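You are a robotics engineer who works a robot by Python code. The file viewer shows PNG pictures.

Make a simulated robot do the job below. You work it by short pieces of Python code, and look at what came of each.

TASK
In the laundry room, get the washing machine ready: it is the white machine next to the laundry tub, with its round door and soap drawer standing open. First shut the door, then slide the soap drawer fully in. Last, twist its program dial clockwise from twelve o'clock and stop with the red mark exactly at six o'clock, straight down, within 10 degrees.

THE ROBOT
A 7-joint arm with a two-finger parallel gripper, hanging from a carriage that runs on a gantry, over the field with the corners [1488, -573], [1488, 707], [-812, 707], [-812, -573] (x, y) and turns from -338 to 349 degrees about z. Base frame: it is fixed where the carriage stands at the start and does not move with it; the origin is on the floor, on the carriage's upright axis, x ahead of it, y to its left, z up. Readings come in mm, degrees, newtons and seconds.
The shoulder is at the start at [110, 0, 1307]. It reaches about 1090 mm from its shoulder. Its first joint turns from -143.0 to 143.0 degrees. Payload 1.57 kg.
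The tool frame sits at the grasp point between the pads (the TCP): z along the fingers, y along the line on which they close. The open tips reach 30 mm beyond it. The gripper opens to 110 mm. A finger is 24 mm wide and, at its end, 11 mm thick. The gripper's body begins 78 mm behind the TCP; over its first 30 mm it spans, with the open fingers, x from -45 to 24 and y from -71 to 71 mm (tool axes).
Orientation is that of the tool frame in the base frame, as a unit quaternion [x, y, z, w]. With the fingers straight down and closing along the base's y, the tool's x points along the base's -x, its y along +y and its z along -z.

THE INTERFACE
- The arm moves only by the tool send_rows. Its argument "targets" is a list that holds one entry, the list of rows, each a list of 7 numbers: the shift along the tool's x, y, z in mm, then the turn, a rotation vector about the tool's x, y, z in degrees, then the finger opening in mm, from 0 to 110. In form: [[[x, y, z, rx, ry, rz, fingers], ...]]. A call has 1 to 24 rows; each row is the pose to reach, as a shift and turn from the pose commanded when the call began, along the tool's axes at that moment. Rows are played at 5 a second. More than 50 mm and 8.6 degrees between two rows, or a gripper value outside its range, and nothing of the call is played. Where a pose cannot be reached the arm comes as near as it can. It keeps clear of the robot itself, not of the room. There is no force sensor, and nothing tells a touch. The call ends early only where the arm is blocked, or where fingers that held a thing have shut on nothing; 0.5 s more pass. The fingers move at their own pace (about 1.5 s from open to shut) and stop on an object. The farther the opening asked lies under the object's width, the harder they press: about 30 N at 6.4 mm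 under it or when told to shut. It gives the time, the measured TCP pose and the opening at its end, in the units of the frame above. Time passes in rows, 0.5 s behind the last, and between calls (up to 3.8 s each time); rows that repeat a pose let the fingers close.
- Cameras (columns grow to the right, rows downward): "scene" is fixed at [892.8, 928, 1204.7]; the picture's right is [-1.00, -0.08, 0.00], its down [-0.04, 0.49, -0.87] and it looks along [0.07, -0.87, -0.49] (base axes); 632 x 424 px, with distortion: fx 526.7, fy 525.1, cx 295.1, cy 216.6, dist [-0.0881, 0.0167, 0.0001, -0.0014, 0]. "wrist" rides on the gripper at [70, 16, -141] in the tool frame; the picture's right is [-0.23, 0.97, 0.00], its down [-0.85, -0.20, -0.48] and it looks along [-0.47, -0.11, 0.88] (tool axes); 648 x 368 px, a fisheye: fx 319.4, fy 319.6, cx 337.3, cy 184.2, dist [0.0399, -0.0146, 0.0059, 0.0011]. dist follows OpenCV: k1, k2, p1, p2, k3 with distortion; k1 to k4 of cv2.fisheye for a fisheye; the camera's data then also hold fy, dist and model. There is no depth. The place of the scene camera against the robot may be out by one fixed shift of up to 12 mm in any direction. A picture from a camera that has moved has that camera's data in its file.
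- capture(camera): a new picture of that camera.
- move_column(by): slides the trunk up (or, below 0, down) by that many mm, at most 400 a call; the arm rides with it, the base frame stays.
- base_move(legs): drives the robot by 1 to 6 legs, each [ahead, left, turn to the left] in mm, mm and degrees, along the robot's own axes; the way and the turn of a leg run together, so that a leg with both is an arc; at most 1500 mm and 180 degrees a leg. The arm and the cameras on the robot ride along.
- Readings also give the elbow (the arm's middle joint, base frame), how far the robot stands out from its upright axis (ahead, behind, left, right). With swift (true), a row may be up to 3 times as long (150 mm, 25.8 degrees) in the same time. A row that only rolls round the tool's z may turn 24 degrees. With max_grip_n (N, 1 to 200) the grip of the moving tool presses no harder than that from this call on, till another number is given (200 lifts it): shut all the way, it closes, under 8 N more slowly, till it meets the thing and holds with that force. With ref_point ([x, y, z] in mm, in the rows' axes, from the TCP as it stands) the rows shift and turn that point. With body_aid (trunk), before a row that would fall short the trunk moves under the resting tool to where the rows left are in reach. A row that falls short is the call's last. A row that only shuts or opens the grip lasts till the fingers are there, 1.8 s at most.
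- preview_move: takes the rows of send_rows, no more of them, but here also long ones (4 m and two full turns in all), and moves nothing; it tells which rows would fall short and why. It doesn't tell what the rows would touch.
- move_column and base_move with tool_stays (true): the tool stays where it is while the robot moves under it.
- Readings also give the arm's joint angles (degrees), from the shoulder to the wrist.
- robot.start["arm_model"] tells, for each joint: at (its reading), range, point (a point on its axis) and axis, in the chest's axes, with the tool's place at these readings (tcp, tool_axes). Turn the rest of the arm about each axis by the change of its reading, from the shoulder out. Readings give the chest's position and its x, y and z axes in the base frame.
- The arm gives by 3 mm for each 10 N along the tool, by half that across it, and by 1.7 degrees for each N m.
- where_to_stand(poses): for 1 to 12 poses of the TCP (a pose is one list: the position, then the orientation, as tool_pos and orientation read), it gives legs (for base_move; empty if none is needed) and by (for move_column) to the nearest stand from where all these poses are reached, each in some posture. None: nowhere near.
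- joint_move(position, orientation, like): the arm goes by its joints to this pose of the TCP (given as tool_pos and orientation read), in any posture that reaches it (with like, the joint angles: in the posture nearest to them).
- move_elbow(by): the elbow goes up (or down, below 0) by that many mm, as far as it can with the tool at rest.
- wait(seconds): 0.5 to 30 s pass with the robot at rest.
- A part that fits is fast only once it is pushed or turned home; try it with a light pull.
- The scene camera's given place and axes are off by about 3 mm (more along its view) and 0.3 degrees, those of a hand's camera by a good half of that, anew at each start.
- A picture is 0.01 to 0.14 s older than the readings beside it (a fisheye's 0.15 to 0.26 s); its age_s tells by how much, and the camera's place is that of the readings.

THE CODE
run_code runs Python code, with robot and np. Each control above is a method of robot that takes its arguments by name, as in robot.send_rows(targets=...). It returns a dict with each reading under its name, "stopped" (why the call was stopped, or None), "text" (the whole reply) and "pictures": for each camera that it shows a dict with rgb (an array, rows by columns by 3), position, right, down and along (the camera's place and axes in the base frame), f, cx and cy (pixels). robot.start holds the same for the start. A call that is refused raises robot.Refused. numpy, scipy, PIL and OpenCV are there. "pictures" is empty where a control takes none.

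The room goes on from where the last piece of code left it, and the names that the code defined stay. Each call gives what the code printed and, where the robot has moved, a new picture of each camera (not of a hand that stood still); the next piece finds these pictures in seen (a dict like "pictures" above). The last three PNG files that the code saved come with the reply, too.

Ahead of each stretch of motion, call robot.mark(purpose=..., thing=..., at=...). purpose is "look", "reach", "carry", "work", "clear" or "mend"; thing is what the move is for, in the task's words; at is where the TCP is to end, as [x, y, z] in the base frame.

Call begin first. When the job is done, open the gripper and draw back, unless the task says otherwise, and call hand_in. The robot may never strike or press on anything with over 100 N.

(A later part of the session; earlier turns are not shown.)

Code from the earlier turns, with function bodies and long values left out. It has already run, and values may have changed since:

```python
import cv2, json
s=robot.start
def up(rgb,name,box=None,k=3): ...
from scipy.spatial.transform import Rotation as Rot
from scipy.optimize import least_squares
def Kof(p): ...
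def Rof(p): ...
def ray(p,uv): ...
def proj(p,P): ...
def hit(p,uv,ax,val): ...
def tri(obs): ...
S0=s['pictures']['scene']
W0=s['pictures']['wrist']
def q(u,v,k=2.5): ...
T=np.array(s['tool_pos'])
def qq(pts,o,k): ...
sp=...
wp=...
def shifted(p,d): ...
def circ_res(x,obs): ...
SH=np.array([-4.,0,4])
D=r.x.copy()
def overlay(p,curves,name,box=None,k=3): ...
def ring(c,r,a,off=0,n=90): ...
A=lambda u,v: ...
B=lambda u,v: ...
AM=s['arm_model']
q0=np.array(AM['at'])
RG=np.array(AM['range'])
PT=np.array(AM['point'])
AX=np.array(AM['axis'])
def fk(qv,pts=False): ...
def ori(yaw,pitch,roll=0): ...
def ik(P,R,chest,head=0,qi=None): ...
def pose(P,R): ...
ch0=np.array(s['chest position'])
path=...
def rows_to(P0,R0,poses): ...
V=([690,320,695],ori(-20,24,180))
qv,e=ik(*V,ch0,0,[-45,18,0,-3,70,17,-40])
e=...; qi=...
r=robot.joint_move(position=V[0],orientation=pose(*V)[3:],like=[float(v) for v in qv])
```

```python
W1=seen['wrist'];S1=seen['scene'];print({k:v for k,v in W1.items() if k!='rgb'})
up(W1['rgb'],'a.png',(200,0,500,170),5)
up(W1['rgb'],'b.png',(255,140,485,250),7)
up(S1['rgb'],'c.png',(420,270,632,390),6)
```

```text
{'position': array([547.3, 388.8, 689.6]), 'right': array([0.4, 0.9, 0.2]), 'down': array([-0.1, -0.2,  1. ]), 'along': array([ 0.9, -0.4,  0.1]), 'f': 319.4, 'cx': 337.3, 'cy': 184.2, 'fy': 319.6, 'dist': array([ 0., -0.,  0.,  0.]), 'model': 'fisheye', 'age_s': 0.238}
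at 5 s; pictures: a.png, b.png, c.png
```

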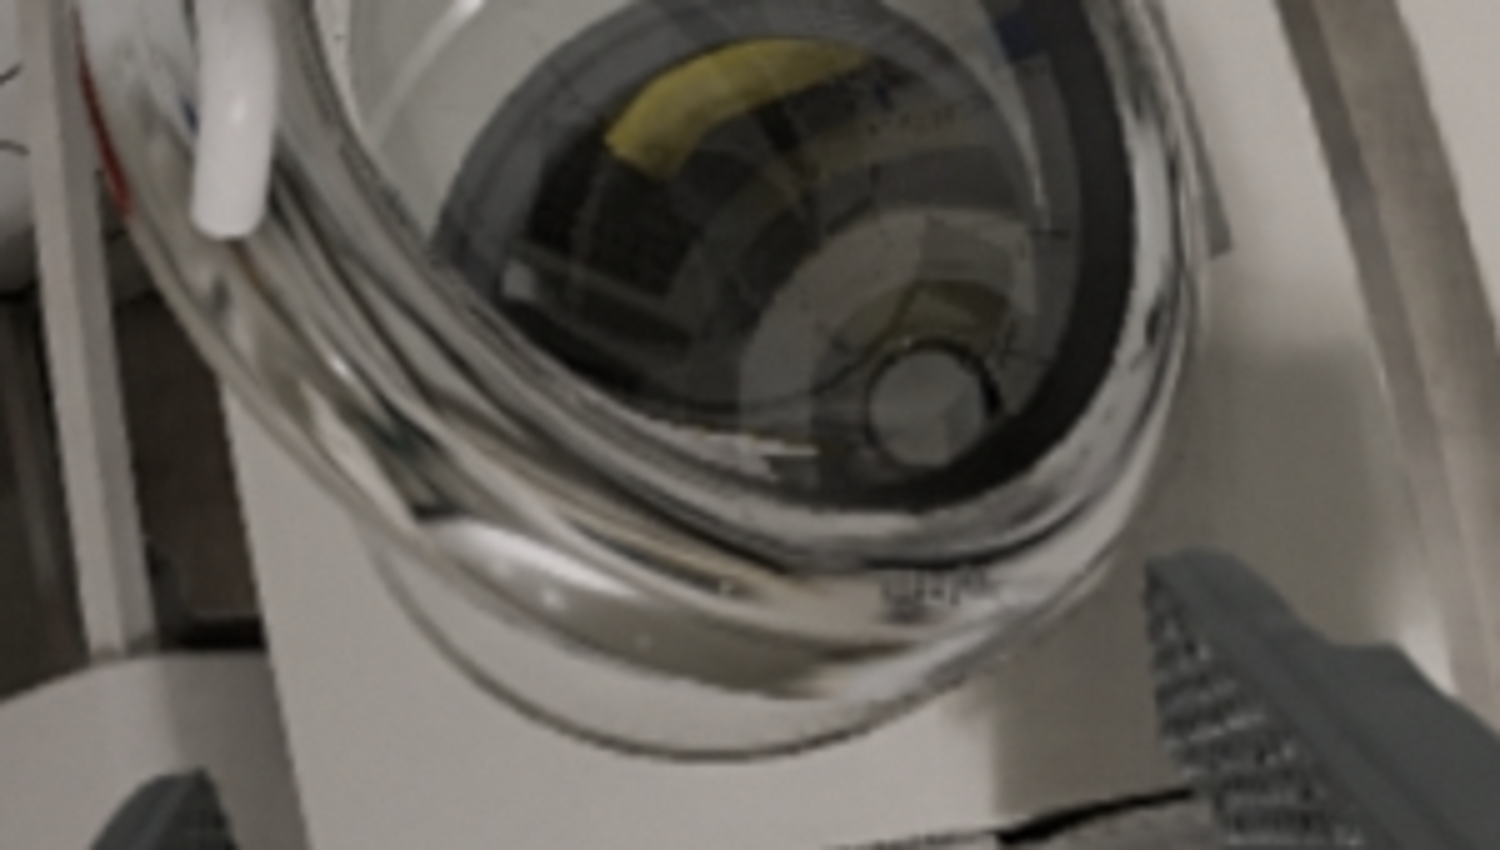

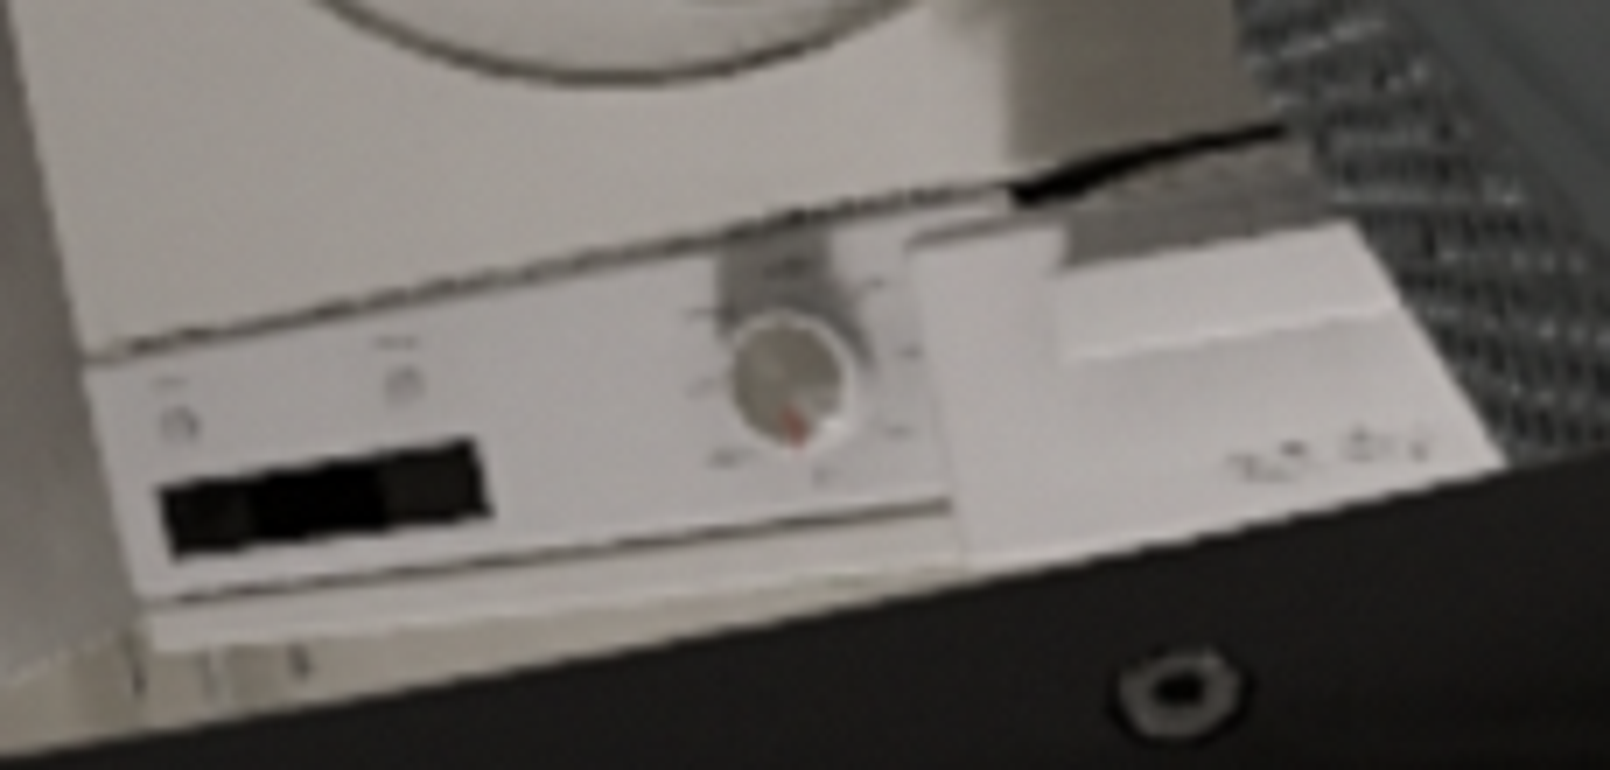

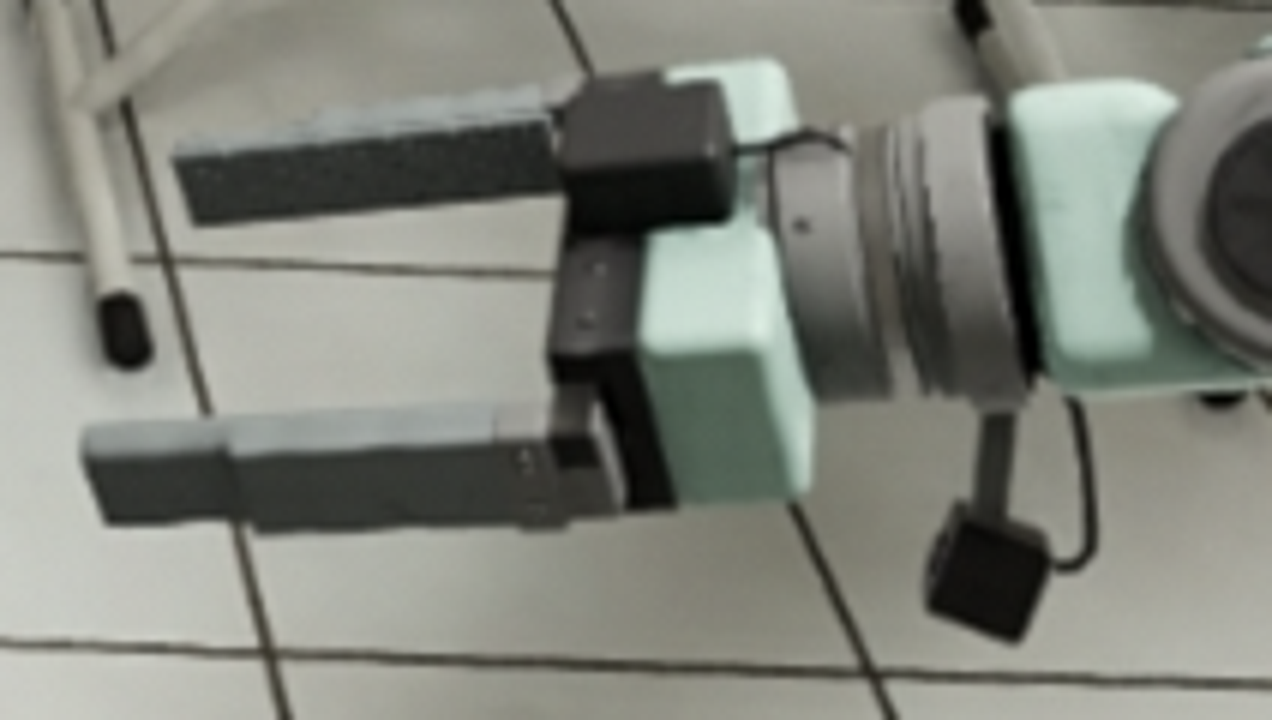

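```python
T1=np.array(r['tool_pos']);R1=V[1]
C=lambda u,v:qq([(u,v)],(420,270),6)[0]
cal=[(T+[12,66,-30],q(1318,578)),(T+[-12,66,-30],q(1380,583)),(T+[12,-55,-30],q(1243,449)),(T+[-12,-55,-30],q(1297,454)),
 (T1+R1@[-12,-55,30],C(173,158)),(T1+R1@[12,-55,30],C(195,226)),(T1+R1@[-12,66,30],C(80,455)),(T1+R1@[12,66,30],C(103,525))]
for P,uv in cal: print(proj(S0,P)[0]-uv)
rr=least_squares(lambda d:np.concatenate([proj(shifted(S0,d),P)[0]-uv for P,uv in cal]+[d/8]),[0,0,0.]);print(rr.x,rr.fun)
WA=lambda u,v:qq([(u,v)],(200,0),5)[0]; WB=lambda u,v:qq([(u,v)],(255,140),7)[0]
for sh in (SH,rr.x):
  S=shifted(S0,sh);print(sh)
  for n,a,b in [('dial',B(600,533),WB(787,385)),('disp TL',B(650,315),WB(492,515)),('disp BL',B(657,380),WB(474,438)),('disp TR',B(753,186),WB(173,560)),('disp BR',B(759,248),WB(157,487)),('btn',B(686,405),WB(403,387)),('panel BR',B(783,340),WB(85,362)),('handle top',A(1275,360),WA(228,215)),('hinge',A(113,760),WA(1232,250)),('lip far top',B(860,772),WB(1068,362))]:
    print('  ',n,tri([(S,a),(W1,b)]))
  w1p=[WA(*p) for p in [(328,30),(355,130),(430,250),(520,335),(620,410),(720,480),(820,508),(920,512),(1020,465),(1090,370),(1128,250),(1122,120),(1095,20)]]
  r2=least_squares(circ_res,D,args=([(S,sp[:8]+sp[9:]),(W0,wp),(W1,w1p)],),loss='soft_l1');print(r2.x,np.round(r2.fun[-13:],1))
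D=r2.x
seat=[WA(*p) for p in [(378,565),(420,635),(490,700),(580,742),(700,760),(820,745),(920,705),(1020,640),(1100,560)]]
for x in (1235,1245):
    X=np.array([hit(W1,uv,0,x) for uv in seat]);f=least_squares(lambda c:np.hypot(X[:,1]-c[0],X[:,2]-c[1])-c[2],[130,440,220]);print(x,f.x,f.fun)
cv=[ring(D[:3],D[3],D[4]),ring(D[:3],222,D[4],-10),ring(D[:3],222,D[4],-38)]
overlay(W1,cv,'a.png',(200,0,500,170),5)
```

```text
[ 4.4 -3.8]
[ 3.2 -4.9]
[ 3.3 -3.4]
[ 1.5 -4.6]
[ 0.2 -2.8]
[ 0.6 -1.7]
[-0.2 -3.4]
[ 0.6 -1.6]
[0.1 4.1 7.8] [ 1.6  0.6  0.1 -0.5  1.3  0.9 -0.7 -0.3 -0.9 -0.6 -0.5  0.4 -1.3 -1.3
 -0.5  0.3  0.   0.5  1. ]
[-4.  0.  4.]
   dial (array([1231.3,  120.4,  774.9]), [2.5, 2.5])
   disp TL (array([1250.2,   -8.9,  806.3]), [1.1, 1.1])
   disp BL (array([1251.6,  -10.1,  777.5]), [1.1, 1.1])
   disp TR (array([1250.9, -156.1,  807.2]), [0.7, 0.7])
   disp BR (array([1251.6, -156.3,  777.5]), [0.9, 0.9])
   btn (array([1250.3,  -34.4,  755. ]), [1.5, 1.5])
   panel BR (array([1252.6, -178.5,  723.2]), [0.6, 0.6])
   handle top (array([852.5, 154.6, 515.6]), [0.2, 0.2])
   hinge (array([1238.5,  366.2,  497.9]), [0.4, 0.4])
   lip far top (array([1104. ,  248.6,  763.6]), [0.5, 0.5])
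[1025.2  253.2  435.3  172.9   60.1] [-9.9 -5.  -3.4 -5.4 -5.5  0.2  0.4  1.3 -1.5 -5.  -1.2  3.1  7.5]
[0.1 4.1 7.8]
   dial (array([1238.1,  117.9,  775.5]), [2.2, 2.2])
   disp TL (array([1257.1,  -12.5,  807.1]), [0.7, 0.7])
   disp BL (array([1258.5,  -13.8,  778.1]), [0.7, 0.7])
   disp TR (array([1257.8, -161.1,  808. ]), [0.3, 0.3])
   disp BR (array([1258.6, -161.4,  778. ]), [0.5, 0.5])
   btn (array([1257.2,  -38.3,  755.3]), [1.1, 1.1])
   panel BR (array([1259.6, -183.9,  723.2]), [0.2, 0.2])
   handle top (array([856.3, 151.8, 513.3]), [0.3, 0.3])
   hinge (array([1245.4,  366. ,  496. ]), [0.4, 0.4])
   lip far top (array([1109.8,  247.3,  764.1]), [0.3, 0.3])
[1030.1  253.2  432.8  174.7   60.2] [-8.5 -3.5 -1.9 -4.1 -4.5  0.9  0.8  1.3 -2.2 -6.4 -3.   1.   5.3]
1235 [128.1 439.6 229.8] [-3.1  1.3  2.9  1.3 -0.8 -1.5 -1.9 -0.3  2.1]
1245 [124.3 436.  233.1] [-3.2  1.4  3.   1.3 -0.8 -1.5 -2.  -0.3  2.1]
at 5 s; pictures: a.png
```

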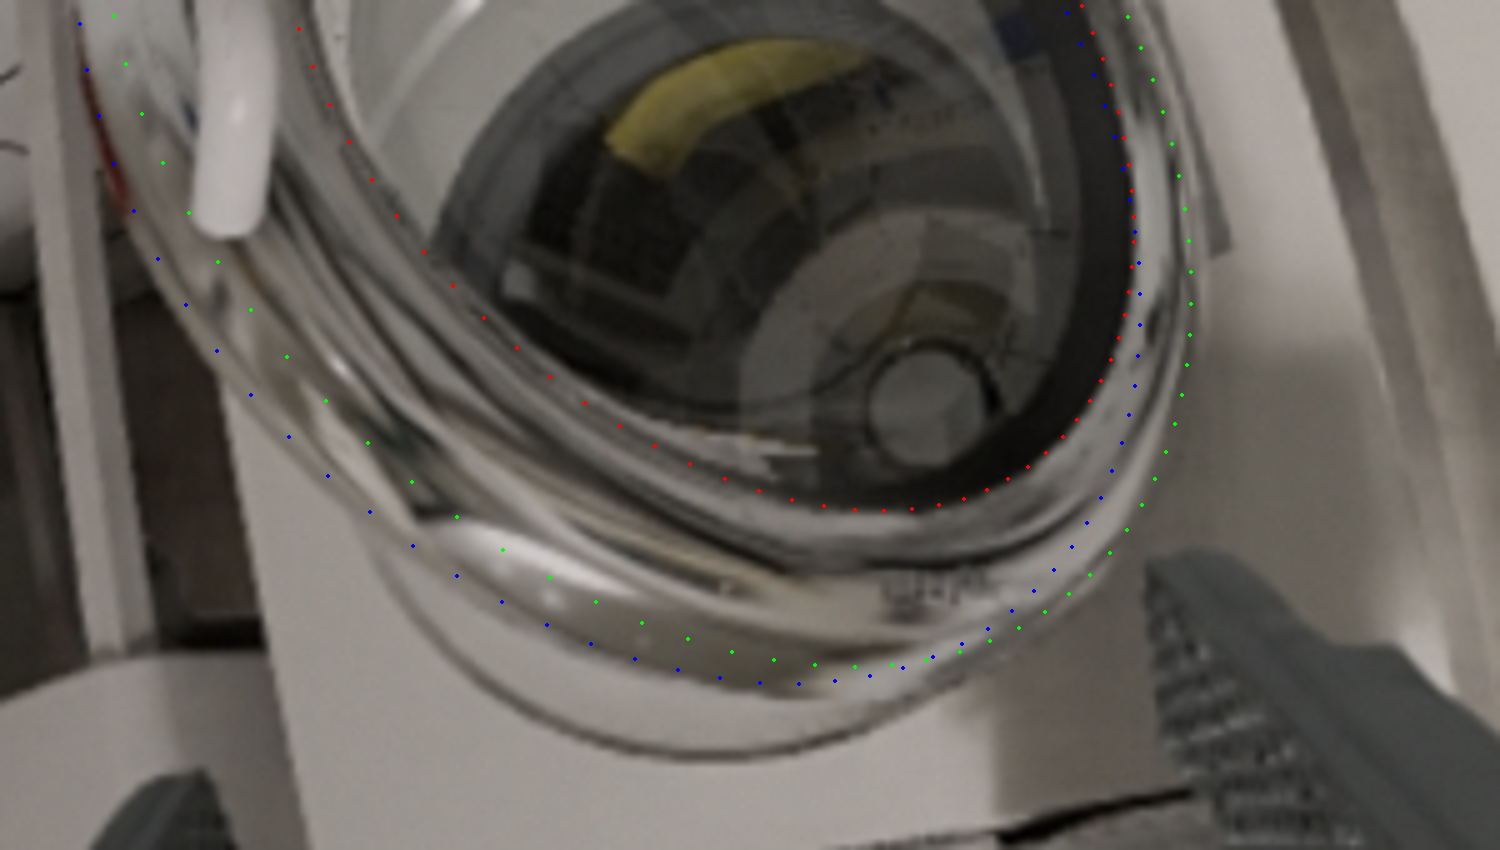

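```python
SH=np.array([-2.,2,6]);S=shifted(S0,SH)
print(Rot.from_matrix(fk(np.array(r['joint angles']))[1]@R1.T).magnitude()*57.3)
H=np.array([1235.,348,0]);a_,b_=228.,22.
def door_pt(th,off=0,u=139,z=574):
    t=np.radians(th);N=np.array([-np.cos(t),np.sin(t),0]);U=np.array([-np.sin(t),-np.cos(t),0])
    return H+(a_+u)*U+(b_+off)*N+[0,0,z]
TIP=np.array([-12,0,30.])
def door_pose(th,off=0):
    R=ori(-max(th,0)*38/60,20,180);return door_pt(th,off)-R@TIP,R
print(door_pt(60,0,0,435))
key=[V,door_pose(60,40),door_pose(60),door_pose(30),door_pose(0,-30),([1040,330,800],ori(0,10,180)),([1240,330,800],ori(0,10,180)),([1130,120,775],ori(0,0,90)),([1240,120,775],ori(0,0,90)),([1240,120,775],ori(0,0,180)),([1240,120,775],ori(0,0,270))]
for k in key: print(np.array(k[0]))
print(robot.where_to_stand(poses=[pose(*k) for k in key])['text'])
key2=key+[([1290,-20,560],ori(0,15,180))]
print(robot.where_to_stand(poses=[pose(*k) for k in key2])['text'])
key2=key+[([1340,-20,560],ori(0,15,180))]
print(robot.where_to_stand(poses=[pose(*k) for k in key2])['text'])
key2=key+[([1240,100,1200],ori(0,0,180))]
print(robot.where_to_stand(poses=[pose(*k) for k in key2])['text'])
```

```text
0.47472285971995376
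[1026.5  253.1  435. ]
[690 320 695]
[860.7 238.1 573. ]
[880.7 203.4 573. ]
[1001.9   51.7  573. ]
[1210.7  -19.   573. ]
[1040  330  800]
[1240  330  800]
[1130  120  775]
[1240  120  775]
[1240  120  775]
[1240  120  775]
legs: [[300.0, 75.0, 0.0]]
by: -300.0
legs: [[375.0, 0.0, 0.0]]
by: -300.0
legs: [[375.0, 0.0, 0.0]]
by: -300.0
legs: [[300.0, 75.0, 0.0]]
by: -300.0
at 5 s; pictures: scene, wrist
```

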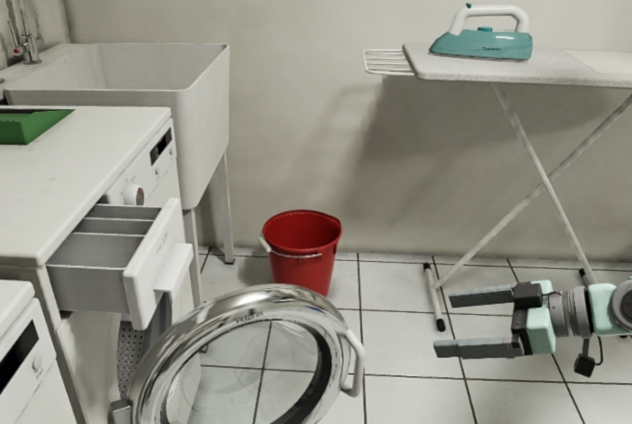

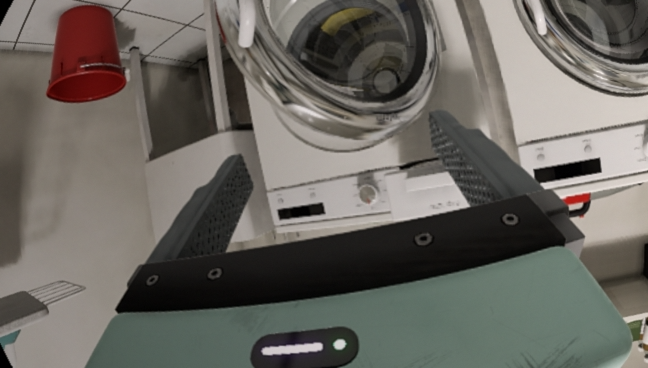

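```python
def Rx(a): return Rot.from_euler('x',a,degrees=True).as_matrix()
def Ry(a): return Rot.from_euler('y',a,degrees=True).as_matrix()
def Rz(a): return Rot.from_euler('z',a,degrees=True).as_matrix()
def fk(qv,pts=False):
    P=np.array([110.,0,0]);R=Rz(-qv[0]);J=[P]
    for Ri,n in ((Ry(-qv[1]),3),(Rx(-qv[2]),2),(Ry(-qv[3]),4)):
        for i in range(n): R=R@Ri;P=P-65*R[:,2];J.append(P)
    R=R@Rz(-qv[4]);P=P-60*R[:,2];J.append(P);Ri=Ry(-qv[5])
    for L in (65,65,60): R=R@Ri;P=P-L*R[:,2];J.append(P)
    R=R@Rz(-qv[6]);P=P-173*R[:,2];Rt=R@np.diag([-1.,1,-1])
    return (P,Rt,np.array(J)) if pts else (P,Rt)
q1=np.array(r['joint angles'])
print(fk(q0)[0]+ch0,fk(q1)[0]+ch0,Rot.from_matrix(fk(q1)[1]@R1.T).magnitude()*57.3)
def ik(P,R,chest,head=0,qi=None):
    Rh=Rz(head);Pc=Rh.T@(np.array(P)-chest);Rc=Rh.T@R;w=np.array([1,3,2,4,1,3,1.])
    def f(x):
        p,r=fk(x);return np.r_[p-Pc,300*Rot.from_matrix(r@Rc.T).as_rotvec(),0.02*w*(x-qi)]
    r=least_squares(f,np.clip(qi,RG[:,0]+.01,RG[:,1]-.01),bounds=(RG[:,0],RG[:,1]));return r.x,np.linalg.norm(r.fun[:6])
for b in ([300,75,-300],[375,0,-300],[375,0,0],[375,0,-100],[330,40,-100],[300,75,0]):
    qi=q1;print(b)
    for t in np.linspace(0,1,5): qi,e=ik(*V,ch0+np.array(b)*t,0,qi)
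    for P,R in key:
        qi,e=ik(P,R,ch0+b,0,qi);print('  ',np.array(P,float),qi,round(e,1))
```

```text
[677.8 399.9 967.7] [690.  320.9 695.4] 0.46180467751059523
[300, 75, -300]
   [690. 320. 695.] [-49.2  37.  -36.  -17.  159.1  34.4 -33. ] 180.6
   [860.7 238.1 573. ] [-18.4  36.1 -36.  -17.  147.   28.8 -33.9] 80.2
   [880.7 203.4 573. ] [-13.2  35.7 -36.  -17.  143.   28.4 -33.9] 90.2
   [1001.9   51.7  573. ] [ 19.8  33.2 -36.  -17.   97.3  22.7 -31.2] 145.0
   [1210.7  -19.   573. ] [ 52.8  36.1 -36.  -14.5  21.9   9.6   3.5] 0.0
   [1040.  330.  800.] [  6.2  37.  -36.   -4.9 118.9  25.2 -83.5] 148.5
   [1240.  330.  800.] [ 25.4  36.4 -35.8  -4.3 111.9  13.7 -85.7] 0.0
   [1130.  120.  775.] [ 30.6  37.  -36.  -17.   48.9  22.8 -96.6] 127.4
   [1240.  120.  775.] [  41.1   37.   -36.   -10.4   51.5   12.7 -113.1] 40.3
   [1240.  120.  775.] [  42.7   14.4  -36.    11.3  124.5    6.4 -172. ] 3.4
   [1240.  120.  775.] [ 34.6  14.2 -32.2  14.3 139.9   7.8 -95.7] 0.0
[375, 0, -300]
   [690. 320. 695.] [-53.9  37.  -36.  -12.4 161.   39.  -37.7] 142.3
   [860.7 238.1 573. ] [-32.2  37.  -36.  -17.  157.5  30.3 -32.6] 60.0
   [880.7 203.4 573. ] [-27.5  36.3 -36.  -17.  153.9  30.2 -32.2] 75.2
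   [1001.9   51.7  573. ] [  2.8  32.1 -36.  -17.  112.8  27.4 -30. ] 163.0
   [1210.7  -19.   573. ] [ 42.4  36.1 -36.  -17.   31.4  12.7   1.8] 66.5
   [1040.  330.  800.] [ -7.5  37.  -36.   -5.4 119.9  29.7 -79.1] 145.1
   [1240.  330.  800.] [ 14.2  37.  -36.   -4.7 115.1  17.9 -84. ] 26.3
   [1130.  120.  775.] [  10.2   37.   -36.   -17.    79.9   25.6 -111.7] 164.7
   [1240.  120.  775.] [  25.4   37.   -36.   -14.    61.8   19.6 -112.4] 92.7
   [1240.  120.  775.] [ 25.4  37.  -36.  -14.   61.8  19.6 -22.4] 92.7
   [1240.  120.  775.] [  18.     9.2  -36.    20.8  135.3    9.2 -111.6] 0.1
[375, 0, 0]
   [690. 320. 695.] [-50.3  29.1 -36.  -17.  145.   28.4 -10.9] 5.9
   [860.7 238.1 573. ] [-47.6  19.5 -11.8  -8.9 107.3  29.6 -20.7] 0.0
   [880.7 203.4 573. ] [-42.6  20.5 -12.4 -11.6 104.1  28.4 -14.7] 0.0
   [1001.9   51.7  573. ] [ 72.1  10.2 -26.5 -17.    0.7  28.8 -46.6] 2.2
   [1210.7  -19.   573. ] [ 9.5 16.4 -3.2 -3.4 -5.2 11.4 -1.3] 0.2
   [1040.  330.  800.] [  3.8  -1.6 -36.   15.2   9.1   8.2 -80.6] 0.1
   [1240.  330.  800.] [ -9.8  17.7 -15.4   3.3  65.   13.7 -73.2] 0.0
   [1130.  120.  775.] [   1.2    1.9  -13.4   19.8   15.3    1.9 -131.9] 0.0
   [1240.  120.  775.] [   3.6    9.7  -10.5   11.2   22.2    5.9 -129.6] 0.0
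   [1240.  120.  775.] [ -6.6   9.8  -4.7  12.   39.7   5.9 -46.8] 0.0
   [1240.  120.  775.] [-14.    9.9  -0.3  12.2  51.7   6.1  39.2] 0.0
[375, 0, -100]
   [690. 320. 695.] [-56.4  33.5 -36.  -17.  159.2  30.  -21.4] 51.1
   [860.7 238.1 573. ] [-35.2  27.  -24.8 -16.5 123.9  28.6 -11.8] 0.0
   [880.7 203.4 573. ] [-22.8  26.8 -30.3 -17.  122.   28.7 -10.6] 0.0
   [1001.9   51.7  573. ] [ 62.4  13.6 -36.  -17.   29.7  31.  -43.6] 54.9
   [1210.7  -19.   573. ] [ 50.9  22.4 -27.2 -12.1  10.7  14.7 -24.7] 0.0
   [1040.  330.  800.] [-15.4  34.8 -36.  -17.  103.6  24.7 -29.8] 70.0
   [1240.  330.  800.] [ -3.1  33.1 -25.9 -13.5  72.5  18.  -37. ] 0.0
   [1130.  120.  775.] [  32.5   26.6  -36.   -17.    38.9   30.  -109.4] 78.2
   [1240.  120.  775.] [  28.7   32.2  -36.   -17.    47.1   23.  -102.8] 4.9
   [1240.  120.  775.] [ 28.7  32.2 -36.  -17.   47.1  23.  -12.8] 4.9
   [1240.  120.  775.] [ 28.7  32.2 -36.  -17.   47.1  23.   77.2] 4.9
[330, 40, -100]
   [690. 320. 695.] [-48.6  32.1 -36.  -17.  152.3  30.3 -19.8] 76.1
   [860.7 238.1 573. ] [-21.9  26.9 -28.7 -17.  118.4  28.2 -11.7] 0.0
   [880.7 203.4 573. ] [ -8.1  26.3 -33.9 -17.  114.5  28.8 -12.3] 0.0
   [1001.9   51.7  573. ] [ 81.2  12.  -36.  -17.   14.9  26.8 -52. ] 35.5
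   [1210.7  -19.   573. ] [ 41.9  21.2 -19.4  -7.8  -0.3  10.5 -17.1] 0.0
   [1040.  330.  800.] [ -7.1  34.6 -36.  -17.   95.4  23.5 -28.1] 71.1
   [1240.  330.  800.] [ -0.6  31.9 -22.1 -12.   64.3  16.3 -38.9] 0.0
   [1130.  120.  775.] [  37.4   28.5  -36.   -17.    35.4   27.  -105.3] 56.7
   [1240.  120.  775.] [  31.    30.6  -30.4  -14.9   33.9   20.9 -105.4] 0.0
   [1240.  120.  775.] [ 46.   25.1 -34.3  -9.5  27.4  17.4 -32.2] 0.0
   [1240.  120.  775.] [ 52.7  19.9 -34.8  -5.8  18.4  14.3  47.4] 0.0
[300, 75, 0]
   [690. 320. 695.] [-33.3  25.8 -36.  -17.  128.6  30.3  -8.3] 46.0
   [860.7 238.1 573. ] [-26.1  20.1 -15.6 -11.8  93.1  28.5 -16.3] 0.0
   [880.7 203.4 573. ] [-21.9  20.7 -15.3 -13.4  89.   27.8 -12.8] 0.0
   [1001.9   51.7  573. ] [ 29.2  20.6 -20.1 -17.   30.8  26.3 -16. ] 0.0
   [1210.7  -19.   573. ] [  9.2  17.7   0.3  -2.2 -20.5   7.9  15.4] 54.4
   [1040.  330.  800.] [ 19.4  -1.5 -36.   14.7  -2.2   3.7 -72.4] 0.1
   [1240.  330.  800.] [-23.4  22.6  -1.2  -2.3  53.4  10.7 -44.9] 2.1
   [1130.  120.  775.] [-80.4  15.   33.5  -9.7  22.   16.  -62.5] 0.0
   [1240.  120.  775.] [-23.   20.2  10.2  -3.9   7.5  14.2 -85.7] 0.1
   [1240.  120.  775.] [-9.7 16.8  2.7  2.5 11.1  9.9 -6.1] 0.0
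   [1240.  120.  775.] [ 3.6 16.9 -4.6  2.1  6.9 10.3 78.2] 0.0
at 5 s; pictures: none, as the robot has not moved
```

```python
import math,time
def Rx(a): c,s_=math.cos(math.radians(a)),math.sin(math.radians(a));return np.array([[1,0,0],[0,c,-s_],[0,s_,c]])
def Ry(a): c,s_=math.cos(math.radians(a)),math.sin(math.radians(a));return np.array([[c,0,s_],[0,1,0],[-s_,0,c]])
def Rz(a): c,s_=math.cos(math.radians(a)),math.sin(math.radians(a));return np.array([[c,-s_,0],[s_,c,0],[0,0,1]])
def fkj(qv):
    P=np.array([110.,0,0]);R=Rz(-qv[0]);ax=[np.array([0,0,-1.])];pt=[P]
    for Ri,n,k in ((Ry(-qv[1]),3,1),(Rx(-qv[2]),2,0),(Ry(-qv[3]),4,1)):
        ax.append(-R[:,k]*n);m=0
        for i in range(n): m=m+P/n;R=R@Ri;P=P-65*R[:,2]
        pt.append(m)
    ax.append(-R[:,2]);pt.append(P)
    R=R@Rz(-qv[4]);P=P-60*R[:,2];Ri=Ry(-qv[5]);ax.append(-3*R[:,1]);m=0
    for L in (65,65,60): m=m+P/3;R=R@Ri;P=P-L*R[:,2]
    pt.append(m);ax.append(-R[:,2]);pt.append(P)
    R=R@Rz(-qv[6]);P=P-173*R[:,2];ax=np.array(ax);pt=np.array(pt)
    return P,R*[-1,1,-1],np.r_[np.cross(ax,P-pt).T,200*ax.T]*np.pi/180
MID=RG.mean(1);HW=(RG[:,1]-RG[:,0])/2
def rv(M): return cv2.Rodrigues(M)[0].ravel()
def ik2(P,R,chest,qi,it=25,ns=0.15):
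    x=np.array(qi,float);Pc=np.array(P)-chest
    for k in range(it):
        p,r_,J=fkj(x);e=np.r_[Pc-p,200*rv(R@r_.T)];Jn=J*HW;Ji=Jn.T@np.linalg.inv(Jn@Jn.T+100*np.eye(6))
        z=(x-MID)/HW;d=Ji@e+(np.eye(7)-Ji@Jn)@(-ns*z**3)*(k<it-3)
        d*=min(1,0.2/max(np.abs(d).max(),1e-9));x=np.clip(x+d*HW,RG[:,0],RG[:,1])
    p,r_,J=fkj(x);return x,np.linalg.norm(np.r_[Pc-p,200*rv(R@r_.T)]),np.linalg.svd(J*HW)[1][-1]
from scipy.spatial.transform import Slerp
def interp(A_,B_,t): return (np.array(A_[0],float)*(1-t)+np.array(B_[0],float)*t, A_[1]@Rot.from_rotvec(t*Rot.from_matrix(A_[1].T@B_[1]).as_rotvec()).as_matrix())
key=[door_pose(60,60),door_pose(60),door_pose(40),door_pose(20),door_pose(0,-25),([1090,30,620],ori(0,20,180)),([1040,330,800],ori(0,15,180)),([1240,330,800],ori(0,15,180)),([1130,120,775],ori(0,0,90)),([1240,120,775],ori(0,0,90)),([1240,120,775],ori(0,0,180)),([1240,120,775],ori(0,0,270))]
def track(key,b,qi,n=3):
    out=[];qi,e,sv=ik2(*key[0],ch0+b,qi,60);out.append((qi,e,sv))
    if e>1: return None
    for A_,B_ in zip(key,key[1:]):
        for t in np.arange(1,n+1)/n:
            qi,e,sv=ik2(*interp(A_,B_,t),ch0+b,qi,8);out.append((qi,e,sv))
            if e>3: return None
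    return out
t0=time.time();res=[]
seeds=[np.array([-45,20,-12,-10,105,28,-20.]),np.array([-60,-10,0,25,0,-10,0.]),np.array([-70,-10,20,25,120,15,-100.]),np.array([-70,-10,20,25,-60,-15,80.])]
for bx in (300,375,450,525):
  for by in (0,120,240):
    for dz in (100,0,-100,-200,-300,-400):
      for si,sd in enumerate(seeds):
        o=track(key,np.array([bx,by,dz]),sd)
        if o: 
            Q=np.array([a[0] for a in o]);res.append((min(a[2] for a in o),np.abs((Q-MID)/HW).max(),np.abs(np.diff(Q/HW,axis=0)).sum(),(bx,by,dz),si,Q))
print(time.time()-t0)
for x in sorted(res,key=lambda x:-x[0])[:40]: print(round(x[0]),round(x[1],2),round(x[2],1),x[3],x[4],x[5][0],x[5][-1])
```

```text
7.154325485229492
161 0.89 11.4 (300, 120, -300) 3 [ -49.2    3.5  -17.6   29.6 -103.7  -27.9   51.8] [ 10.8  15.1 -10.5  20.1  -7.3 -12.2  81.3]
161 0.89 11.4 (300, 120, -300) 1 [ -49.1    3.5  -17.6   29.6 -103.7  -27.9   51.8] [ 10.8  15.1 -10.5  20.1  -7.3 -12.2  81.3]
157 1.0 11.0 (300, 120, -400) 3 [ -53.1    7.1  -17.6   31.8 -108.3  -28.8   34.7] [ 11.   18.3 -11.3  21.  -10.1 -16.6  83.6]
157 1.0 11.0 (300, 120, -400) 1 [ -53.1    7.1  -17.6   31.8 -108.3  -28.8   34.7] [ 11.   18.3 -11.3  21.  -10.1 -16.6  83.6]
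155 0.95 11.1 (375, 0, -300) 3 [ -60.7    6.9  -18.5   24.5 -112.5  -33.9   65.3] [ -3.9  11.7 -14.3  24.9 -29.1 -14.5  87.4]
155 0.95 11.1 (375, 0, -300) 1 [ -60.7    6.9  -18.5   24.5 -112.5  -33.9   65.3] [ -3.9  11.7 -14.3  24.9 -29.1 -14.5  87.4]
127 0.96 12.1 (375, 120, -200) 3 [ -55.5   -0.6  -18.5   27.9 -106.7  -28.8   72.3] [  9.9   8.5 -11.1  23.8  -0.  -10.8  70.2]
127 0.96 12.1 (375, 120, -200) 1 [ -55.5   -0.6  -18.5   27.9 -106.8  -28.8   72.3] [  9.9   8.5 -11.1  23.8  -0.  -10.8  70.2]
123 0.98 11.8 (450, 0, -200) 3 [ -64.6    4.1  -19.9   21.9 -111.6  -35.6   84.6] [ -6.9   5.2 -16.2  27.5 -26.9 -10.9  81. ]
123 0.98 11.8 (450, 0, -200) 1 [ -64.6    4.1  -19.9   21.9 -111.6  -35.6   84.6] [ -6.9   5.2 -16.2  27.5 -26.9 -10.9  81. ]
122 0.96 11.7 (300, 240, -300) 3 [-42.8  -0.7 -16.8  35.  -91.5 -24.5  38. ] [ 20.   16.   -6.7  19.1  16.1 -12.7  68.1]
122 0.96 11.7 (300, 240, -300) 1 [-42.7  -0.7 -16.9  35.  -91.6 -24.5  38. ] [ 20.   16.   -6.7  19.1  16.1 -12.7  68.1]
111 0.84 11.6 (300, 0, -300) 3 [ -51.2    8.5  -16.5   22.6 -104.6  -32.6   65. ] [ -1.8  16.  -10.1  18.8 -30.1 -11.6 101.5]
111 0.83 11.6 (300, 0, -300) 1 [ -51.2    8.5  -16.5   22.6 -104.7  -32.5   65. ] [ -1.8  16.  -10.1  18.8 -30.1 -11.6 101.5]
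102 0.86 11.7 (375, 0, -200) 3 [ -55.8    5.3  -17.5   21.  -105.6  -33.5   82.1] [ -1.1   9.3 -14.1  22.2 -31.5  -9.   93.2]
102 0.86 11.7 (375, 0, -200) 1 [ -55.7    5.3  -17.5   20.9 -105.7  -33.5   82.2] [ -1.1   9.3 -14.1  22.2 -31.5  -9.   93.2]
100 0.87 11.2 (300, 0, -400) 3 [ -54.    11.3  -16.8   24.7 -109.4  -33.3   49.9] [ -2.2  19.  -10.4  19.8 -26.9 -15.8  97.1]
100 0.87 11.2 (300, 0, -400) 1 [ -53.9   11.3  -16.9   24.7 -109.5  -33.2   50. ] [ -2.2  19.  -10.4  19.8 -26.9 -15.8  97.1]
94 0.8 12.4 (300, 120, -200) 3 [-43.5   1.5 -16.2  25.8 -99.8 -27.   69.7] [10.5 13.3 -8.7 17.4 -2.5 -6.9 79.1]
94 0.8 12.4 (300, 120, -200) 1 [-43.4   1.5 -16.2  25.8 -99.9 -27.   69.7] [10.5 13.3 -8.7 17.4 -2.5 -6.9 79.1]
84 0.97 12.6 (525, 0, -100) 3 [ -65.1    3.4  -20.3   16.8 -104.9  -37.7  107.3] [ -7.2  -0.5 -18.2  27.7 -18.2  -5.3  71. ]
84 0.97 12.6 (525, 0, -100) 1 [ -65.1    3.4  -20.3   16.8 -104.9  -37.7  107.3] [ -7.2  -0.5 -18.2  27.7 -18.2  -5.3  71. ]
74 0.82 12.2 (300, 0, -200) 3 [-48.3   7.3 -14.7  19.1 -98.3 -32.1  81.6] [ -2.5  14.2  -8.2  16.2 -41.5  -6.8 117.4]
74 0.82 12.2 (300, 0, -200) 1 [-48.1   7.3 -14.9  19.1 -98.6 -32.   81.6] [ -2.5  14.2  -8.2  16.2 -41.5  -6.8 117.4]
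66 0.9 12.2 (450, 0, -100) 1 [ -58.2    4.2  -17.7   16.8 -101.8  -35.2  103. ] [  0.8   3.5 -17.3  23.1 -24.7  -4.2  80. ]
66 0.9 12.2 (450, 0, -100) 3 [ -58.2    4.2  -17.7   16.8 -101.8  -35.3  103. ] [  0.8   3.5 -17.3  23.1 -24.7  -4.2  80. ]
60 0.9 13.1 (300, 240, -200) 3 [-34.6  -3.1 -15.6  30.7 -90.  -22.3  58.1] [13.  14.3 -0.1 16.5 34.7 -7.6 57.3]
60 0.9 13.1 (300, 240, -200) 1 [-34.5  -3.1 -15.8  30.7 -90.3 -22.2  58. ] [13.  14.3 -0.1 16.5 34.7 -7.7 57.3]
56 0.95 13.7 (450, 120, -100) 1 [ -57.5   -2.7  -19.3   23.7 -108.1  -30.3   95. ] [ 7.9  3.1 -8.3 25.  13.7 -7.2 60.9]
56 0.95 13.7 (450, 120, -100) 3 [ -57.5   -2.7  -19.3   23.7 -108.1  -30.3   95. ] [ 7.9  3.1 -8.3 25.  13.7 -7.2 60.9]
51 0.84 13.6 (375, 120, -100) 1 [ -47.    -1.   -16.1   22.6 -102.4  -28.1   90.7] [ 7.9  7.7 -6.4 19.8 11.6 -4.5 66.8]
51 0.84 13.6 (375, 120, -100) 3 [ -47.1   -1.   -16.1   22.6 -102.3  -28.1   90.7] [ 7.9  7.7 -6.4 19.8 11.6 -4.5 66.8]
44 0.84 14.4 (525, 120, 0) 2 [-32.2  -5.2 -24.2  14.8  50.5  28.4 -55.6] [ 2.5 -0.9 -1.8 23.9 43.7 -1.3 42.8]
34 0.85 12.4 (375, 0, -100) 3 [-52.2   5.8 -14.6  15.8 -96.3 -33.3 100.7] [  1.7   8.4 -12.6  17.9 -58.5  -3.5 125.1]
34 0.85 12.4 (375, 0, -100) 1 [-52.    5.8 -14.7  15.7 -96.5 -33.3 100.7] [  1.7   8.4 -12.6  17.9 -58.5  -3.5 125.1]
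32 0.98 13.6 (525, 120, 0) 1 [ -55.1   -2.4  -18.7   16.9 -105.7  -32.3  119.5] [ 0.9 -0.9 -0.6 23.9 19.5 -1.  69.4]
32 0.98 13.6 (525, 120, 0) 3 [ -55.1   -2.4  -18.6   16.9 -105.7  -32.3  119.5] [ 0.9 -0.9 -0.6 23.9 19.5 -1.  69.4]
31 0.76 16.1 (450, 120, 0) 2 [-28.4  -3.  -21.4  14.9  56.5  26.7 -61.4] [-1.6  3.6  1.2 19.5 44.7  0.5 47.6]
20 0.9 16.5 (450, 240, 0) 1 [  3.3 -11.3 -22.2  20.1  24.6  14.1 -51.2] [-11.9   3.3  18.   16.5  23.4   3.2 102.4]
20 0.9 16.7 (450, 240, 0) 2 [-20.3  -8.6 -18.5  20.8  55.9  19.1 -65.5] [-11.9   3.3  18.   16.5  23.4   3.2 102.4]
at 5 s; pictures: none, as the robot has not moved
```

```python
# self-motion curve at V
for sg in (1,-1):
    x=q1.copy();prev=None;print('dir',sg)
    for k in range(120):
        p,r_,J=fkj(x);n=np.linalg.svd(J*HW)[2][-1]
        if prev is None: n=n*np.sign(n[3])*sg
        elif n@prev<0:n=-n
        prev=n;x,e,sv=ik2(*V,ch0,x+0.04*n*HW,6,0)
        if k%8==0: print('  ',x,round(e,1),round(sv),fk(x,True)[2][8]+ch0)
        if e>1 or np.abs((x-MID)/HW).max()>0.999: print('  end',x);break
res=[]
for bx in (400,450,500,550,600,650):
  for by in (0,60,120,180,240):
    for dz in (0,60,120):
        o=track(key,np.array([bx,by,dz]),np.array([-30,-4,-22,15,54,27,-58.]))
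        if o: 
            Q=np.array([a[0] for a in o]);res.append((min(a[2] for a in o),np.abs((Q-MID)/HW).max(),np.abs(np.diff(Q/HW,axis=0)).sum(),(bx,by,dz),si,Q))
for x in sorted(res,key=lambda x:-x[0])[:20]: print(round(x[0]),round(x[1],2),round(x[2],1),x[3],x[5][0],x[5][-1])
```

```text
dir 1
   [-16.6  25.2 -22.8 -10.3  92.3  24.7 -41.3] 0.0 82 [385.7 292.5 979.9]
   [ -3.3  20.1 -27.8  -5.6  81.6  26.4 -55.2] 0.0 75 [373.4 257.6 945.2]
   [ -0.6  14.3 -27.7   0.3  69.3  25.3 -70.1] 0.0 61 [340.  247.9 904.7]
   [-13.5  12.  -22.3   6.4  74.3  23.3 -81.6] 0.0 73 [309.8 258.  875. ]
   [-30.4  11.8 -13.8  10.3  89.7  23.  -88.7] 0.0 92 [298.5 261.6 854.6]
   [-46.7  11.8  -4.1  12.  106.7  23.7 -91.6] 0.0 101 [298.8 257.7 843.2]
   [-62.6  11.7   6.   12.  123.2  24.5 -90.6] 0.0 95 [304.2 252.1 843.7]
   [-79.1  11.6  15.8  10.  138.1  24.1 -86.7] 0.0 75 [307.4 252.8 857. ]
   [-94.3  12.8  23.    4.9 145.   21.4 -81.1] 0.0 55 [299.9 272.5 881.5]
   [-97.5  17.1  24.5  -1.4 131.7  17.4 -71.2] 0.0 66 [293.9 308.  913.7]
   [-90.8  22.   22.3  -6.6 107.9  15.8 -54.5] 0.0 73 [307.9 334.7 948.4]
   [-78.4  25.8  16.7 -11.1  88.5  17.  -38.2] 0.0 72 [336.5 348.2 978.5]
   [-63.2  27.7   7.4 -14.   83.4  19.2 -29.9] 0.0 84 [362.7 350.7 995.2]
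   [-48.2  28.2  -3.2 -14.7  87.1  20.8 -28.5] 0.0 94 [377.  344.1 999.9]
   [-32.9  27.5 -13.7 -13.5  92.3  22.5 -32.2] 0.0 92 [383.9 325.8 996.3]
dir -1
   [-20.6  26.  -20.8 -11.3  93.2  24.1 -38.6] 0.0 84 [386.  301.8 985.6]
   [-36.5  27.8 -11.3 -14.   91.2  22.  -30.9] 0.0 93 [382.7 331.3 998. ]
   [-51.6  28.2  -0.7 -14.7  85.9  20.4 -28.3] 0.0 93 [374.5 346.5 999.6]
   [-66.7  27.4   9.8 -13.5  83.4  18.7 -31.1] 0.0 81 [357.7 350.9 992.6]
   [-81.7  25.1  18.4 -10.2  91.9  16.6 -41.4] 0.0 71 [329.3 346.2 972.5]
   [-92.9  20.9  23.1  -5.5 113.6  15.9 -58.7] 0.0 73 [303.  329.7 940.5]
   [-98.   16.   24.6  -0.  136.3  18.2 -74.2] 0.0 62 [293.6 300.  905.8]
   [-91.4  12.2  21.8   6.4 144.9  22.3 -82.6] 0.0 57 [302.7 265.6 875. ]
   [-75.2  11.5  13.6  10.7 134.9  24.4 -87.8] 0.0 81 [307.3 251.5 852.8]
   [-58.9  11.7   3.7  12.2 119.4  24.4 -91.2] 0.0 98 [302.8 253.2 842.4]
   [-43.   11.8  -6.4  11.8 102.7  23.5 -91.3] 0.0 100 [298.  259.  844.9]
   [-26.5  11.8 -15.9   9.6  85.8  22.9 -87.4] 0.0 89 [299.8 261.6 858.6]
   [ -9.7  12.2 -23.9   5.2  71.6  23.6 -79.4] 0.0 68 [314.9 255.8 880.9]
   [  0.2  15.5 -28.2  -1.2  71.1  25.8 -66.8] 0.0 64 [349.  247.2 913.5]
   [ -5.7  21.5 -27.1  -6.8  84.9  26.2 -51.7] 0.0 77 [378.3 264.3 954.6]
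70 0.91 13.8 (650, 120, 60) [ 23.5 -14.1 -15.2   8.    1.2  27.8 -23.2] [-9.8 -7.2  5.1 25.  54.7  5.5 46. ]
61 1.0 13.1 (600, 120, 60) [ 22.2 -12.9 -17.3   8.5   2.4  26.3 -27.6] [-7.4 -4.4  4.1 23.2 45.4  4.3 53.5]
49 0.86 14.5 (550, 120, 0) [-28.5  -6.6 -25.7  14.2  43.8  28.3 -52.1] [ 2.6 -2.4 -1.9 25.1 42.3 -1.5 44.1]
46 1.0 14.1 (650, 60, 0) [ 19.8 -16.6 -21.3   9.1  -5.5  28.8 -29.9] [-7.  -7.8 -9.2 28.7 56.7 -0.2 16.5]
45 0.98 14.9 (500, 60, 60) [-44.3   5.8 -16.8   4.4  85.2  33.8 -37.1] [-7.   1.9 -1.7 18.  30.1  4.9 57.5]
45 0.98 15.7 (600, 180, 0) [-28.4 -11.2 -26.6  17.   36.3  25.7 -46.9] [ 6.2 -5.   7.  26.9 57.4 -1.  46.1]
44 1.0 14.6 (500, 120, 60) [  7.8  -6.6 -21.    7.2  22.8  26.7 -39.3] [-3.8  1.6  2.2 18.3 16.2  4.2 78.5]
42 0.93 14.1 (550, 60, 60) [-48.8   5.6 -18.    4.1  88.1  35.3 -33.1] [-9.1 -1.1 -1.5 20.7 39.6  4.7 48.3]
39 0.82 14.6 (500, 120, 0) [-30.1  -4.7 -23.5  14.9  51.4  27.6 -57.4] [ 1.9  0.6 -1.3 22.5 44.9 -0.9 42.5]
39 0.95 14.8 (550, 180, 0) [-32.3  -9.  -24.4  18.   46.5  25.3 -54.5] [ 4.1 -2.1  6.2 24.7 58.3 -1.  44.1]
36 0.95 15.0 (550, 180, 60) [  2.4 -10.4 -19.3  12.5  22.9  22.9 -36.6] [-5.7 -1.6  9.7 20.3 32.1  4.4 78. ]
36 0.85 16.8 (450, 180, 0) [-24.6  -6.2 -20.6  18.2  54.1  22.7 -63.6] [-8.5  3.4 11.5 18.6 51.5  1.7 61.2]
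34 0.94 13.7 (600, 60, 60) [-56.    6.7 -18.4   2.9  96.7  36.8 -26.4] [-11.   -3.9  -1.8  22.9  44.3   4.9  43.1]
33 0.9 15.3 (500, 180, 0) [-29.5  -7.6 -22.3  18.4  51.2  24.  -59.7] [-0.4  0.6  7.7 22.  58.8 -0.  46.7]
32 0.99 16.1 (600, 240, 60) [ -4.3 -12.8 -16.9  15.5  28.9  21.4 -33.5] [-4.  -4.3 16.2 21.1 36.2  5.9 87.2]
31 0.76 16.1 (450, 120, 0) [-27.3  -3.2 -21.7  14.8  55.3  26.5 -61.1] [-1.6  3.6  1.2 19.5 44.7  0.5 47.6]
30 0.7 16.9 (400, 120, 0) [-23.7  -1.5 -20.   14.1  58.5  25.6 -63.6] [-4.4  6.9  2.8 15.8 22.   2.1 73.4]
26 0.82 14.5 (500, 60, 0) [-35.3  -0.1 -22.9  10.9  61.3  32.1 -54.4] [ 0.6  0.6 -7.6 22.1 25.1 -0.1 49.6]
24 0.79 15.7 (450, 60, 0) [-33.4   1.3 -21.   10.9  64.8  30.9 -57.5] [ 1.5  3.7 -6.8 19.  21.7  1.  54.9]
23 0.86 16.7 (550, 240, 60) [ -5.3 -11.1 -16.9  15.8  33.8  20.4 -39.3] [-7.6 -1.6 15.9 18.7 30.7  5.9 92.5]
at 5 s; pictures: none, as the robot has not moved
```

```python
for q_s in (q1,np.array([-30.4,11.8,-13.8,10.3,89.7,23,-88.7])):
 for b in ([480,120,0],[420,120,0]):
  for ns in (0,0.1):
    x=q_s.copy();print(b,ns)
    for t in np.linspace(0,1,21):
        x,e,sv=ik2(*V,ch0+np.array(b)*t,x,8,ns)
        if round(t*20)%5==0: print('  ',x,round(e,1),round(sv))
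    o=track([V]+key,np.array(b),x,5)
    if o and ns>0:
        for a in o[::5]: print('      ',a[0],round(a[1],1),round(a[2]))
```

```text
[480, 120, 0] 0
   [-18.6  25.6 -21.8 -10.8  92.9  24.4 -39.9] 0.0 83
   [-17.9  29.3 -34.3 -17.  112.6  24.9 -19.1] 10.2 89
   [-44.7  37.  -36.  -17.  159.2  16.9 -14.8] 279.2 77
   [-57.   32.5 -20.6  -7.9  24.7 -39.  163.9] 413.4 72
   [-59.4  37.  -36.  -17.  105.6 -39.   82.7] 738.9 64
[480, 120, 0] 0.1
   [-16.1  25.  -23.  -10.2  92.1  24.8 -41.7] 0.0 82
   [-18.2  29.3 -34.1 -17.  112.6  24.8 -19. ] 12.1 89
   [-47.1  37.  -36.  -17.  163.9  16.4 -17.7] 296.1 77
   [-49.   36.4 -34.4 -14.6   5.8 -31.7 146.8] 192.4 74
   [-54.8  37.  -36.  -17.   82.1 -37.7  89.9] 591.6 72
[420, 120, 0] 0
   [-18.6  25.6 -21.8 -10.8  92.9  24.4 -39.9] 0.0 83
   [-18.4  29.2 -32.5 -17.  109.9  24.6 -19.7] 7.6 92
   [-34.7  34.7 -36.  -17.  142.2  19.4  -9.7] 193.8 81
   [-77.   37.  -36.  -17.  159.6 -28.1 134.5] 1063.0 59
   [-62.3  37.  -36.  -17.  122.6 -39.   68.1] 875.9 57
[420, 120, 0] 0.1
   [-16.1  25.  -23.  -10.2  92.1  24.8 -41.7] 0.0 82
   [-17.9  29.2 -32.8 -17.  109.9  24.7 -20. ] 4.7 92
   [-36.5  35.6 -36.  -17.  145.3  18.6 -10.7] 218.3 80
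   [-48.9  33.9 -24.9 -11.   52.3 -33.1 165.8] 573.0 74
   [-34.5  37.  -36.  -17.  110.2 -39.   78. ] 756.9 62
[480, 120, 0] 0
   [-30.4  11.8 -13.8  10.3  89.7  23.  -88.7] 0.0 92
   [-39.4   4.4 -17.5  18.5  81.5  23.5 -98.9] 0.0 127
   [-56.2  -0.2 -20.1  23.2  75.   25.5 -98.1] 0.0 143
   [-77.2  -2.6 -23.3  25.3  68.   29.7 -90.4] 0.0 150
   [-96.8  -2.6 -27.   24.6  62.8  35.7 -79. ] 0.0 150
[480, 120, 0] 0.1
   [-29.7  11.8 -14.2  10.1  89.   23.  -88.5] 0.0 92
   [-37.3   4.2 -18.8  18.2  78.8  23.1 -98.4] 0.0 125
   [-54.   -0.4 -21.5  23.   72.   24.8 -97.4] 0.0 140
   [-74.9  -2.8 -24.9  25.   64.9  28.9 -89.6] 0.0 147
   [-93.7  -3.  -29.   24.2  59.1  34.6 -77.7] 0.0 145
       [-93.5  -3.  -29.1  24.2  59.   34.6 -77.6] 0.0 144
       [-35.9  -3.2 -21.2  15.5  60.4  28.2 -60.8] 0.0 110
       [-26.6  -5.6 -20.4  17.9  55.8  23.5 -63.8] 0.0 117
       [ -5.3  -9.1 -11.1  22.8  61.9   9.4 -71.8] 0.0 96
       [ 13.2  -5.   -0.4  21.3  48.8  -0.2 -49.8] 0.0 56
       [-34.4   2.   21.2   7.6  19.9   6.2  30.4] 0.0 60
       [ 1.7 -4.8 11.4 23.1 27.8 -2.6 -5.4] 0.0 77
       [-45.4  -4.1 -16.5  31.7 -72.5 -14.   37.4] 0.0 122
       [-18.3   4.8 -11.3  22.8 -53.5 -11.7  30.8] 0.0 111
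       [ -2.1  -4.7   1.9  26.9 -40.3  -1.6 -46.1] 0.0 63
       [ -0.9   1.8   0.8  21.4 -43.3  -0.4 -45.1] 0.0 46
       [-0.   1.8  0.1 21.4 -0.5 -0.3  0.7] 0.0 76
       [ 0.8  1.8 -0.5 21.4 42.6 -0.4 46.5] 0.0 47
[420, 120, 0] 0
   [-30.4  11.8 -13.8  10.3  89.7  23.  -88.7] 0.0 92
   [-37.6   4.9 -17.2  17.9  82.4  23.2 -98.9] 0.0 126
   [-51.5   0.4 -19.4  22.7  76.9  24.5 -99.7] 0.0 141
   [-69.8  -2.5 -22.   25.5  70.7  27.6 -94.4] 0.0 150
   [-89.7  -3.6 -25.4  26.1  64.8  32.4 -85.2] 0.0 152
[420, 120, 0] 0.1
   [-29.7  11.8 -14.2  10.1  89.   23.  -88.5] 0.0 92
   [-35.5   4.8 -18.5  17.6  79.6  22.8 -98.4] 0.0 123
   [-49.4   0.2 -20.9  22.5  73.9  23.8 -99.1] 0.0 138
   [-67.6  -2.7 -23.6  25.2  67.7  26.8 -93.6] 0.0 147
   [-87.1  -3.8 -27.2  25.8  61.5  31.4 -84.1] 0.0 148
       [-87.   -3.9 -27.2  25.8  61.4  31.4 -84.1] 0.0 148
       [-30.   -1.6 -19.3  14.9  62.6  26.6 -63.9] 0.0 107
       [-20.4  -3.6 -18.7  16.9  58.5  22.2 -67.1] 0.0 113
       [  2.1  -6.5 -11.6  21.2  60.6   8.  -74.9] 0.0 88
       [ 14.3  -1.7  -2.2  18.9  45.9  -0.2 -50.6] 0.0 49
       [-15.3  10.8  14.8   1.6 -18.9  10.3  39.2] 0.0 54
       [-5.3 -1.8 12.8 20.3 15.5 -2.3 11. ] 0.0 75
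       [-37.9  -1.7  -9.9  29.8 -59.7 -15.4  36.3] 0.0 134
       [-16.8   8.3  -7.8  19.  -52.5 -11.1  38.8] 0.0 106
       [ -2.7  -1.2   2.2  24.1 -44.8  -1.4 -40.9] 0.0 52
       [  6.    5.5  -3.8  17.3 -46.6   1.8 -50.8] 0.0 38
       [ 0.9  5.6 -0.5 17.4 -9.   1.3  8.1] 0.0 60
       [-4.1  5.5  2.7 17.3 34.   1.5 61.3] 0.0 45
at 5 s; pictures: none, as the robot has not moved
```

```python
robot.mark(purpose='reach',thing='washing machine door',at=V[0])
r=robot.move_elbow(by=-125);print(r['text'],r['stopped'])
if r['joint angles'][3]>5:
    r=robot.base_move(legs=[[440,120,0]],tool_stays=True);print(r['text'],r['stopped'])
```

```text
time_s: 7.1
tool_pos: [689.6, 320.3, 694.2]
orientation: [0.145, 0.827, -0.094, 0.535]
finger_gap: 110.0
joint angles: [-24.1, 11.8, -17.2, 9.0, 83.6, 23.0, -86.4]
elbow: [299.4, 262.1, 862.5]
trunk travel left (down, up): [-400.0, 195.0]
robot x, y, heading: [4.8, -4.1, 0.0]
stands out: [742.0, 140.0, 445.0, 100.0]
chest position: [-0.3, 1.0, 1220.7]
chest axes: [[1.0, -0.0002, -0.0001], [0.0002, 1.0, 0.0001], [0.0001, -0.0001, 1.0]] None
time_s: 16.5
tool_pos: [689.1, 317.5, 694.7]
orientation: [0.147, 0.825, -0.097, 0.536]
finger_gap: 110.0
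joint angles: [-81.1, -4.8, -32.8, 24.3, 50.2, 29.8, -78.0]
elbow: [354.7, 218.8, 865.3]
trunk travel left (down, up): [-400.0, 195.0]
robot x, y, heading: [439.4, 120.2, -0.1]
stands out: [324.0, 152.0, 324.0, 118.0]
chest position: [437.5, 118.2, 1222.3]
chest axes: [[1.0, -0.0029, 0.0001], [0.0029, 1.0, -0.0001], [-0.0001, 0.0001, 1.0]] None
at 17 s; pictures: scene, wrist
```

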